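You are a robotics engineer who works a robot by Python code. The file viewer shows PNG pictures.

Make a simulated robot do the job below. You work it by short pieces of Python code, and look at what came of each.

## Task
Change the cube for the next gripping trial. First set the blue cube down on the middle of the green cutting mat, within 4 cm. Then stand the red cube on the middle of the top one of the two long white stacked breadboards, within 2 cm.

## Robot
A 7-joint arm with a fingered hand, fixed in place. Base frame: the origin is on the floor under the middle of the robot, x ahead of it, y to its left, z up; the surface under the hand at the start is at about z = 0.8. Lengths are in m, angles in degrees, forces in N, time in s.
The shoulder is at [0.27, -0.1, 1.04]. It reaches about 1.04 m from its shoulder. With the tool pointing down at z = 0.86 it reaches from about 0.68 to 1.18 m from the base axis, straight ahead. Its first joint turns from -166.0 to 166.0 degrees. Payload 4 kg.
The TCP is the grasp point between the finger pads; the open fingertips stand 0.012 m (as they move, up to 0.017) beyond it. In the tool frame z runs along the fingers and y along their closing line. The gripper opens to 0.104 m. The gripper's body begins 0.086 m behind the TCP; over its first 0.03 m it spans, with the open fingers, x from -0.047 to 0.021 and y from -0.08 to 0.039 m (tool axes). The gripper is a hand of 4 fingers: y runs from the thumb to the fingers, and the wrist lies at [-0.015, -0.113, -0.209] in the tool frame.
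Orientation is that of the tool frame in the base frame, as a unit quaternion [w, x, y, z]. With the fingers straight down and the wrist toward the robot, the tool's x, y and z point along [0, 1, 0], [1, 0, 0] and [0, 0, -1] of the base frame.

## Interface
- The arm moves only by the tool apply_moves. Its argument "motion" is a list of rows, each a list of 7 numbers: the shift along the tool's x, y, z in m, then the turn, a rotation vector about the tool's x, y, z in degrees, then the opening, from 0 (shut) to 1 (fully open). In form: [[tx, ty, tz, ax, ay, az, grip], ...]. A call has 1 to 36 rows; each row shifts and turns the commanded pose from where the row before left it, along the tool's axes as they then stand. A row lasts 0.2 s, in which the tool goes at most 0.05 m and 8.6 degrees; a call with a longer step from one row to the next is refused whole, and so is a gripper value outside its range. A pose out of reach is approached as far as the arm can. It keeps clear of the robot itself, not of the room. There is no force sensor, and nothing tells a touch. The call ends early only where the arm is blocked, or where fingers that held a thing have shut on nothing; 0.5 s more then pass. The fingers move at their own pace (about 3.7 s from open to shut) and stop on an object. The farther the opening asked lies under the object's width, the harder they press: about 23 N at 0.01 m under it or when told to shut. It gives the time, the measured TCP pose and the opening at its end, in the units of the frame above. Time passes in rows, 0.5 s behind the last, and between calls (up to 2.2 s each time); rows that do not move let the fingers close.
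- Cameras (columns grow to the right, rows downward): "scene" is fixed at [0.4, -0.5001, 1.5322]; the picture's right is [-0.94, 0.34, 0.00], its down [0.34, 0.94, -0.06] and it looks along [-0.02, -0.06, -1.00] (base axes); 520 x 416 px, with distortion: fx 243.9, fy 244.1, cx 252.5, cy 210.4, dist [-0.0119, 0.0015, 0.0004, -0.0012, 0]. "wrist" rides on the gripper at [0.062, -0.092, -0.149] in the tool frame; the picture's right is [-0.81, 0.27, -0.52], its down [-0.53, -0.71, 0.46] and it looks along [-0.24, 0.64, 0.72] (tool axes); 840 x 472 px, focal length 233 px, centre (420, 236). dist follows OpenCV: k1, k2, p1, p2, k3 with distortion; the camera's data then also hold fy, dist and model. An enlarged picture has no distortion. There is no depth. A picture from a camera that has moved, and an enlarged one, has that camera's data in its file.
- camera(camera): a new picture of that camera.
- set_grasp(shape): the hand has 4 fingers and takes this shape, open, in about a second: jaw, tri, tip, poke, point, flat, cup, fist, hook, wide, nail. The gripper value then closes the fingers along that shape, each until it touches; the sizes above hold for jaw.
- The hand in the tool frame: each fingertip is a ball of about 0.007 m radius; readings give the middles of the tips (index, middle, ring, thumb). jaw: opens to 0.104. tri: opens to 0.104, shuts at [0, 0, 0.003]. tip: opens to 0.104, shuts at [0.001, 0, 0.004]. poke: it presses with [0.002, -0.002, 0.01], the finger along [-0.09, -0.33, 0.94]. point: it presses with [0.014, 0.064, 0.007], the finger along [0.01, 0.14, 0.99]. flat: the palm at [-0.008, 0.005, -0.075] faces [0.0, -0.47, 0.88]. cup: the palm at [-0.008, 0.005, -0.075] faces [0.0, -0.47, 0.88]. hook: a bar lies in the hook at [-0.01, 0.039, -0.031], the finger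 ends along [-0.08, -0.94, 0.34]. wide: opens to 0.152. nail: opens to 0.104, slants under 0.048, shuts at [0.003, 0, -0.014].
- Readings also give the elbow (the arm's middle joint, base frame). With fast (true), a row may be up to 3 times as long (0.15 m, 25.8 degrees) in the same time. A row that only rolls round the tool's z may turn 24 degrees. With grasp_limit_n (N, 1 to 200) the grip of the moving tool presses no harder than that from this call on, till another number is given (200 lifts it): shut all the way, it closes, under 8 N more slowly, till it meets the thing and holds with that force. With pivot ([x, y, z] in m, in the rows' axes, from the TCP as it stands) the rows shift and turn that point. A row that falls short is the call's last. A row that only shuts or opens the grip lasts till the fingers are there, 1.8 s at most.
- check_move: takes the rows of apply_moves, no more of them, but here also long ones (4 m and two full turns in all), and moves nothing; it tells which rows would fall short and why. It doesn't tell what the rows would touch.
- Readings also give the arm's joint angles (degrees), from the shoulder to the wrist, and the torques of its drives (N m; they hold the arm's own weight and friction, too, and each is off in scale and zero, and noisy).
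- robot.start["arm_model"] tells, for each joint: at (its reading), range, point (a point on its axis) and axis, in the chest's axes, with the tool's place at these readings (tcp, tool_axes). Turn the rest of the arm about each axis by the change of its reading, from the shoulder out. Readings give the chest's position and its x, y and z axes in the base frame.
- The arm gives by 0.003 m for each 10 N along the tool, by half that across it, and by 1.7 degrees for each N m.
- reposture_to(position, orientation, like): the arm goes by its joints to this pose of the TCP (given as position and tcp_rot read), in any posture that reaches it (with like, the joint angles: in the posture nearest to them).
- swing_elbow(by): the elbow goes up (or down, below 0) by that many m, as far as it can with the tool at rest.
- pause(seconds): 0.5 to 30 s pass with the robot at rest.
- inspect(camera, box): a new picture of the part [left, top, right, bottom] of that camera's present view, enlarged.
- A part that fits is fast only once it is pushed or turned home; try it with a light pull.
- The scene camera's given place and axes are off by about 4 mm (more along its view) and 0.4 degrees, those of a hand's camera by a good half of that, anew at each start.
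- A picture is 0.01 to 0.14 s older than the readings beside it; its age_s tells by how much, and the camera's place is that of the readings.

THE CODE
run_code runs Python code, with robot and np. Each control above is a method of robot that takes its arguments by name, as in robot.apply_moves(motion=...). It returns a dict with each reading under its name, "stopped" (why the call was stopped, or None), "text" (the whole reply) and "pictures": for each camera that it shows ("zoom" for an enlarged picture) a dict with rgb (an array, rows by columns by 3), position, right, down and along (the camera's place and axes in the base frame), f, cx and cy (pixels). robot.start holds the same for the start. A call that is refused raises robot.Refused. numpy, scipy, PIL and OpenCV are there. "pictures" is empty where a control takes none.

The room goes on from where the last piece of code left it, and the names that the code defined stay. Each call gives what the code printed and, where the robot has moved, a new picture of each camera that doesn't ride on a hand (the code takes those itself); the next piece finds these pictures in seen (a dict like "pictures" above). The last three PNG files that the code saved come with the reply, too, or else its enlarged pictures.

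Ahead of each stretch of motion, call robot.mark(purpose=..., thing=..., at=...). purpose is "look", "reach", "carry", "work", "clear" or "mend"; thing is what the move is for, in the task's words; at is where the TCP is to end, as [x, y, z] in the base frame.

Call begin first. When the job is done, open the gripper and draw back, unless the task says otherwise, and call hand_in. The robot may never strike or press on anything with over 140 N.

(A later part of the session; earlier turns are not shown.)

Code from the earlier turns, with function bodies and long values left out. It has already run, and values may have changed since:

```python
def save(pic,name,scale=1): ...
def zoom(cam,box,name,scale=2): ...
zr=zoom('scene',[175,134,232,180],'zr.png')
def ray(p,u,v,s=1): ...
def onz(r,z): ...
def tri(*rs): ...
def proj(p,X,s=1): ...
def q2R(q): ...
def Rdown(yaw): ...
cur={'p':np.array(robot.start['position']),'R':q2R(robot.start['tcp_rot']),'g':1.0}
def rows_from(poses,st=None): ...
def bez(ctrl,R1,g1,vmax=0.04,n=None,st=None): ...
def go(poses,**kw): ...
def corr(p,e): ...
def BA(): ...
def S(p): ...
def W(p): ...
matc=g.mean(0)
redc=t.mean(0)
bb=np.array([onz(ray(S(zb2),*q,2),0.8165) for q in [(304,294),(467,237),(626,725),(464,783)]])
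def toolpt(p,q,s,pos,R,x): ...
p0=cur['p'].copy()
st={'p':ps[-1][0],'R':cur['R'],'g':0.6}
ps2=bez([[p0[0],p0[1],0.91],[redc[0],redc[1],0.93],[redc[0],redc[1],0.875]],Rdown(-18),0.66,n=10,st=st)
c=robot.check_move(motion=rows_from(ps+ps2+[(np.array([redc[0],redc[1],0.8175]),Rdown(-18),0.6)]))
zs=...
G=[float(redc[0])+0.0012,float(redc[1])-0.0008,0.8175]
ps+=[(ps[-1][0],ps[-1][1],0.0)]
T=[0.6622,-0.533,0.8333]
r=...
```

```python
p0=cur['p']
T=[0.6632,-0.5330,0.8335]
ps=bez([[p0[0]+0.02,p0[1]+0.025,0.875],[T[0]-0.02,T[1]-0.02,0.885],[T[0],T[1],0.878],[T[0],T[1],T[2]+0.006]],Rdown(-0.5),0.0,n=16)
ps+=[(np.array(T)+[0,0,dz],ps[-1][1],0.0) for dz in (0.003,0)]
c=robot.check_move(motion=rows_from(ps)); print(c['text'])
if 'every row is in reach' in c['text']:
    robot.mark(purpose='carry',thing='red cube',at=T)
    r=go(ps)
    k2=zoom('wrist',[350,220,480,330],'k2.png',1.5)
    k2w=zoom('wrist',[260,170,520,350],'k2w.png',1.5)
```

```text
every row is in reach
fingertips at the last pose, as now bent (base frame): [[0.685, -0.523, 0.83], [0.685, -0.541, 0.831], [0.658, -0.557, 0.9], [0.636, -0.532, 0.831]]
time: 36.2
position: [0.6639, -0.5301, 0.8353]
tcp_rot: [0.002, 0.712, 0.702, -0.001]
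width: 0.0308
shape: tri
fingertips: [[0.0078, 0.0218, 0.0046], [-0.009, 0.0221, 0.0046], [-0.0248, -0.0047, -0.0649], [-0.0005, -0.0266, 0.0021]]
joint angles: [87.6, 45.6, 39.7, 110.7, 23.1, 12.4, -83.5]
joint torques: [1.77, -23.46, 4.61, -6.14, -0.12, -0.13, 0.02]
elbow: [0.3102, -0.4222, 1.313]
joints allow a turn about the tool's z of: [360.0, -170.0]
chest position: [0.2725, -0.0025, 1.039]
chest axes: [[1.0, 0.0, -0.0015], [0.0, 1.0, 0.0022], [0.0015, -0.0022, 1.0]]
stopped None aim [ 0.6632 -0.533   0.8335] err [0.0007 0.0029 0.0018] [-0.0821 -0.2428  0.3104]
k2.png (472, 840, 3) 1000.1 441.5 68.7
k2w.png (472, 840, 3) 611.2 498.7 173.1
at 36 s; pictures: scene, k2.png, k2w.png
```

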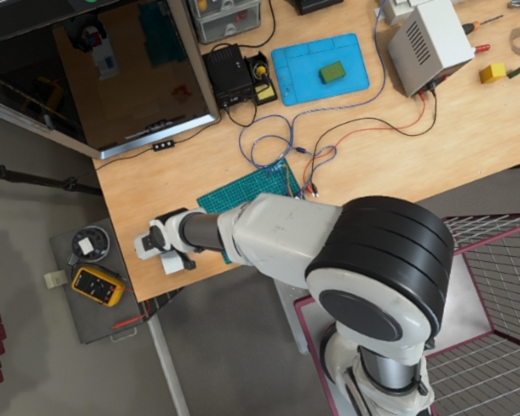

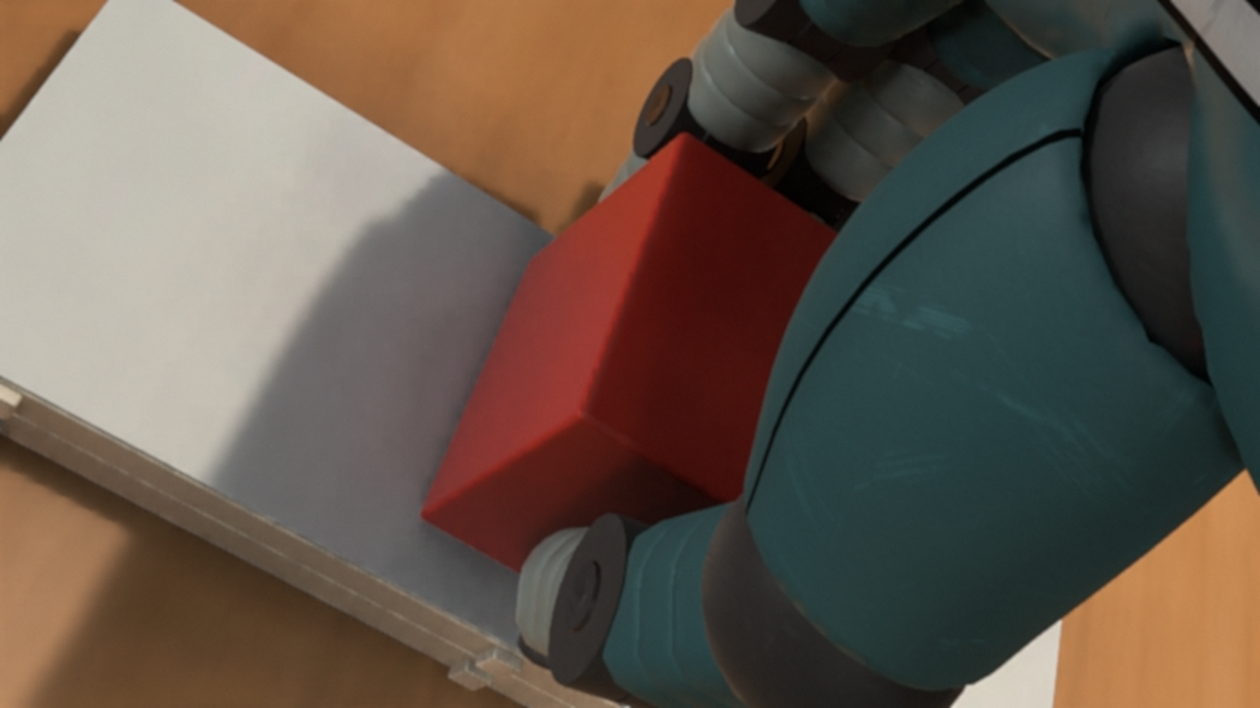

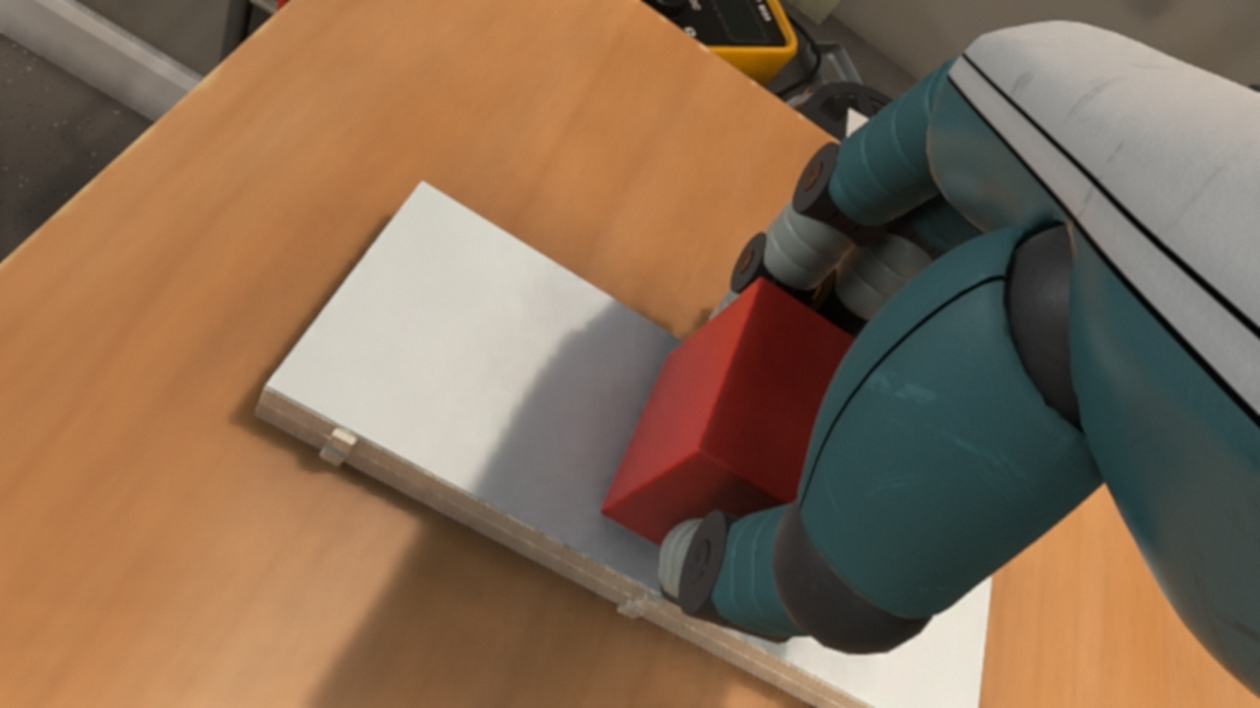

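```python
a=onz(ray(W(k2w),601,511,1.5),0.8165); b=onz(ray(W(k2w),671,352,1.5),0.8165)
e1=onz(ray(W(k2w),265,386,1.5),0.8165); e2=onz(ray(W(k2w),422,181,1.5),0.8165)
off=((a+b)/2+[0,-0.0196,0])-((e1+e2)/2+[-0.0006,-0.081,0]); print(a,b,e1,e2,'offset',off)
if np.linalg.norm(off)<0.008:
    p0=cur['p'].copy(); Eend=[0.54,-0.55,0.95]
    robot.mark(purpose='clear',thing='red cube',at=Eend)
    ps=[(p0,cur['R'],0.64)]
    ps+=bez([[p0[0],p0[1],0.90],[p0[0],p0[1],0.93],[p0[0]-0.01,p0[1],0.95],Eend],cur['R'],0.64,n=10,st={'p':p0,'R':cur['R'],'g':0.64})
    ps=[(p,R,min(1.0,0.64+0.05*i)) for i,(p,R,g_) in enumerate(ps)]
    r=go(ps)
    f1=zoom('scene',[120,205,210,280],'f1.png')
    f2=zoom('wrist',[250,150,500,330],'f2.png',1.5)
    f3=robot.camera(camera='wrist')['pictures']['wrist']; save(f3,'f3.png',1.5)
```

```text
[ 0.6456 -0.5143  0.8165] [ 0.6861 -0.5152  0.8165] [ 0.6368 -0.45    0.8165] [ 0.6907 -0.4505  0.8165] offset [ 0.0027 -0.0031  0.    ]
time: 39.5
position: [0.5395, -0.5494, 0.9524]
tcp_rot: [0.002, 0.712, 0.702, 0.0]
width: 0.0975
shape: tri
fingertips: [[0.0084, 0.0581, 0.0025], [-0.0091, 0.0589, 0.0036], [-0.0253, -0.0064, -0.0552], [0.0001, -0.0595, 0.0011]]
joint angles: [106.3, 29.5, 44.0, 114.9, 28.4, 30.9, -91.3]
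joint torques: [-0.03, -18.75, 2.75, -8.53, 0.05, 0.23, 0.11]
elbow: [0.2314, -0.3354, 1.3964]
joints allow a turn about the tool's z of: [60.0, -160.0]
chest position: [0.2709, -0.0018, 1.0381]
chest axes: [[1.0, 0.0001, -0.0013], [-0.0001, 1.0, 0.002], [0.0013, -0.002, 1.0]]
stopped None aim [ 0.54 -0.55  0.95] err [-0.0005  0.0006  0.0024] [-0.1628 -0.1614  0.3104]
f1.png (417, 520, 3) 1354.2 746.4 30.2
f2.png (472, 840, 3) 611.2 538.0 225.5
at 41 s; pictures: scene, f1.png, f2.png, f3.png
```

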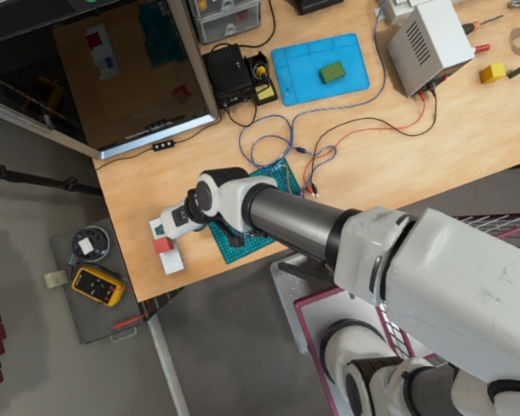

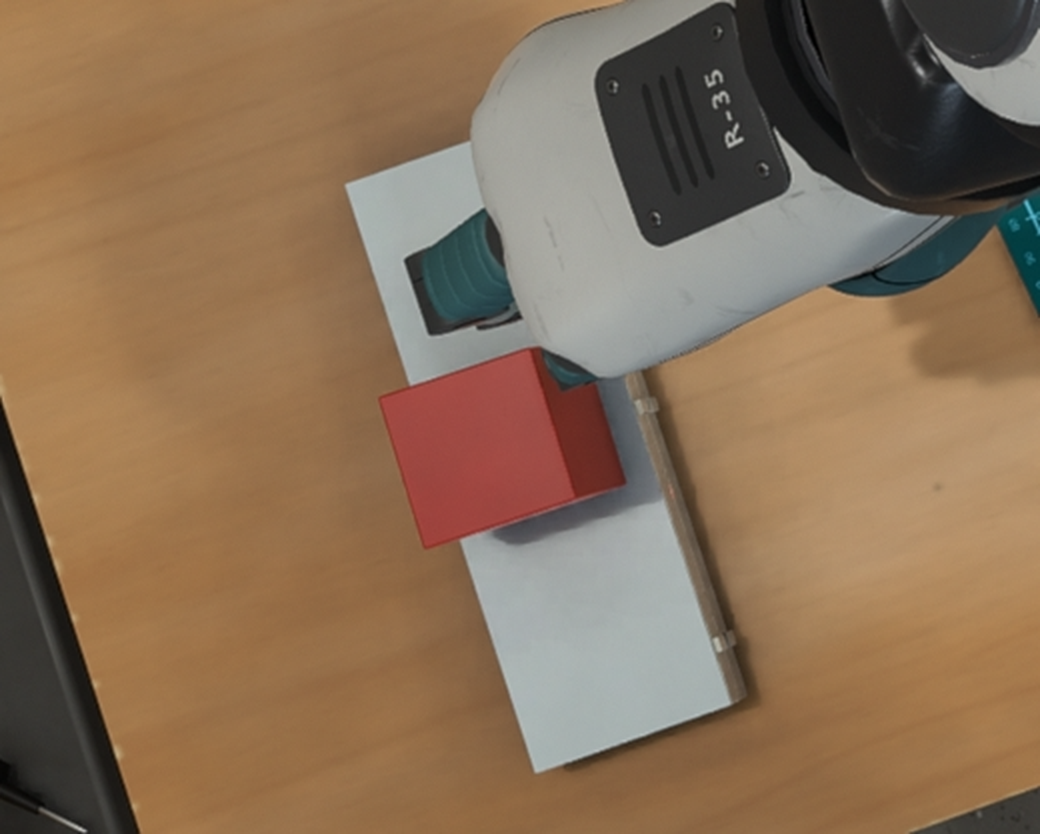

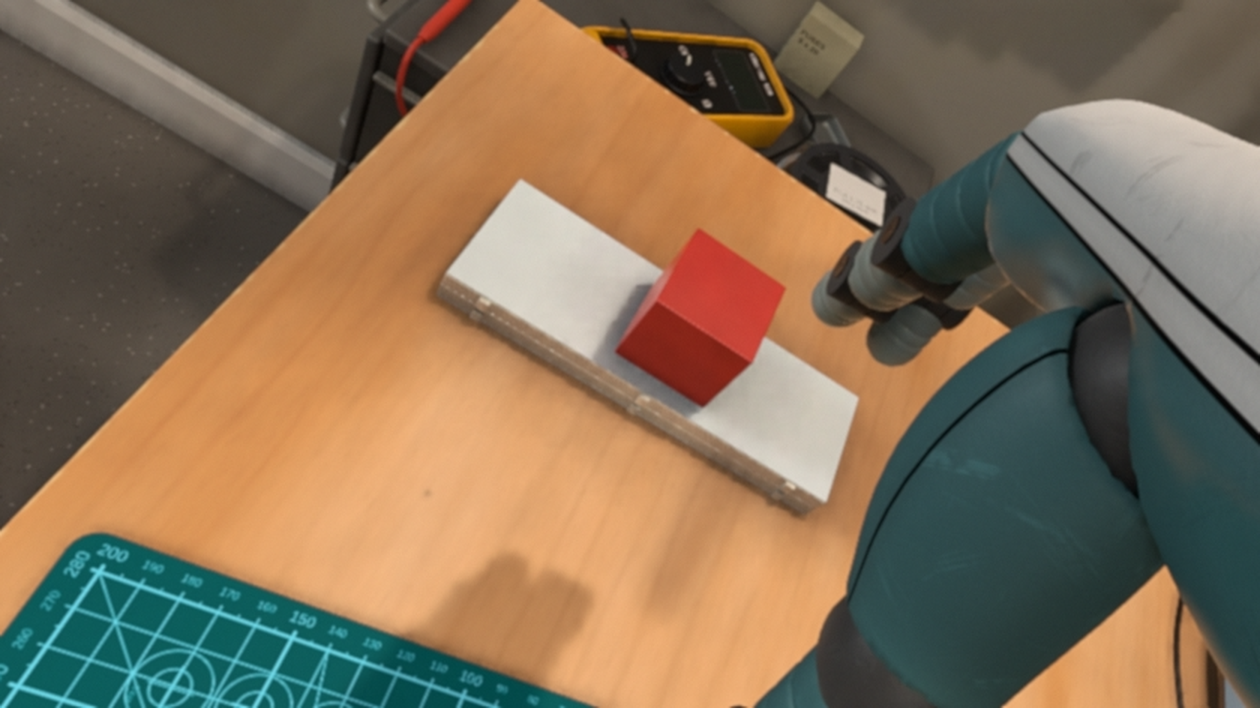

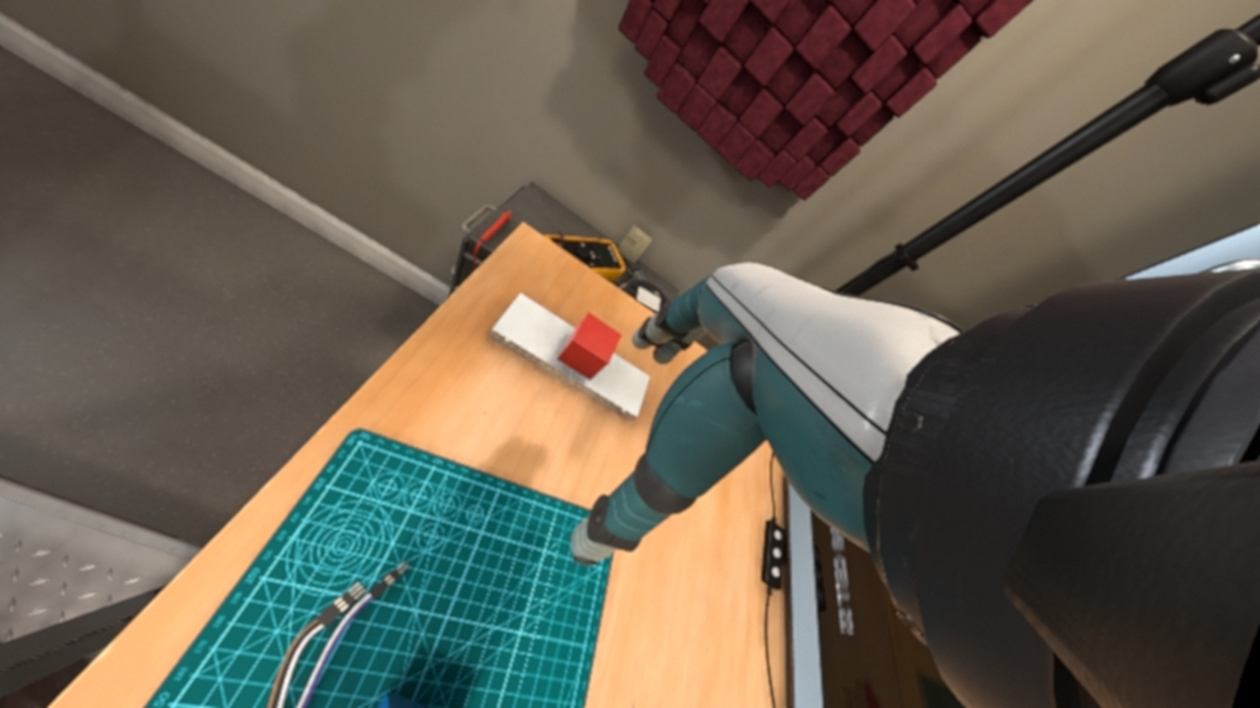

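```python
rc=np.mean([onz(ray(S(f1),*q,2),0.856) for q in [(379,398),(530,347),(574,497),(425,548)]],0)
bl=np.mean([onz(ray(S(zs),*q,2),0.8415) for q in [(575,531),(638,513),(655,576),(593,594)]],0)
print('red',rc,np.linalg.norm((rc-bb.mean(0))[:2]),'blue',bl,np.linalg.norm((bl-matc)[:2]))
print('blue corner now',onz(ray(W(f3),388,692,1.5),0.802))
```

```text
red [ 0.662  -0.5346  0.856 ] 0.0022160472824434944 blue [ 0.3822 -0.5408  0.8415] 0.0016502825868918256
blue corner now [ 0.4026 -0.5219  0.802 ]
at 41 s; pictures: none, as the robot has not moved
```

Request:
hand_in()

```text
Handed in.
```

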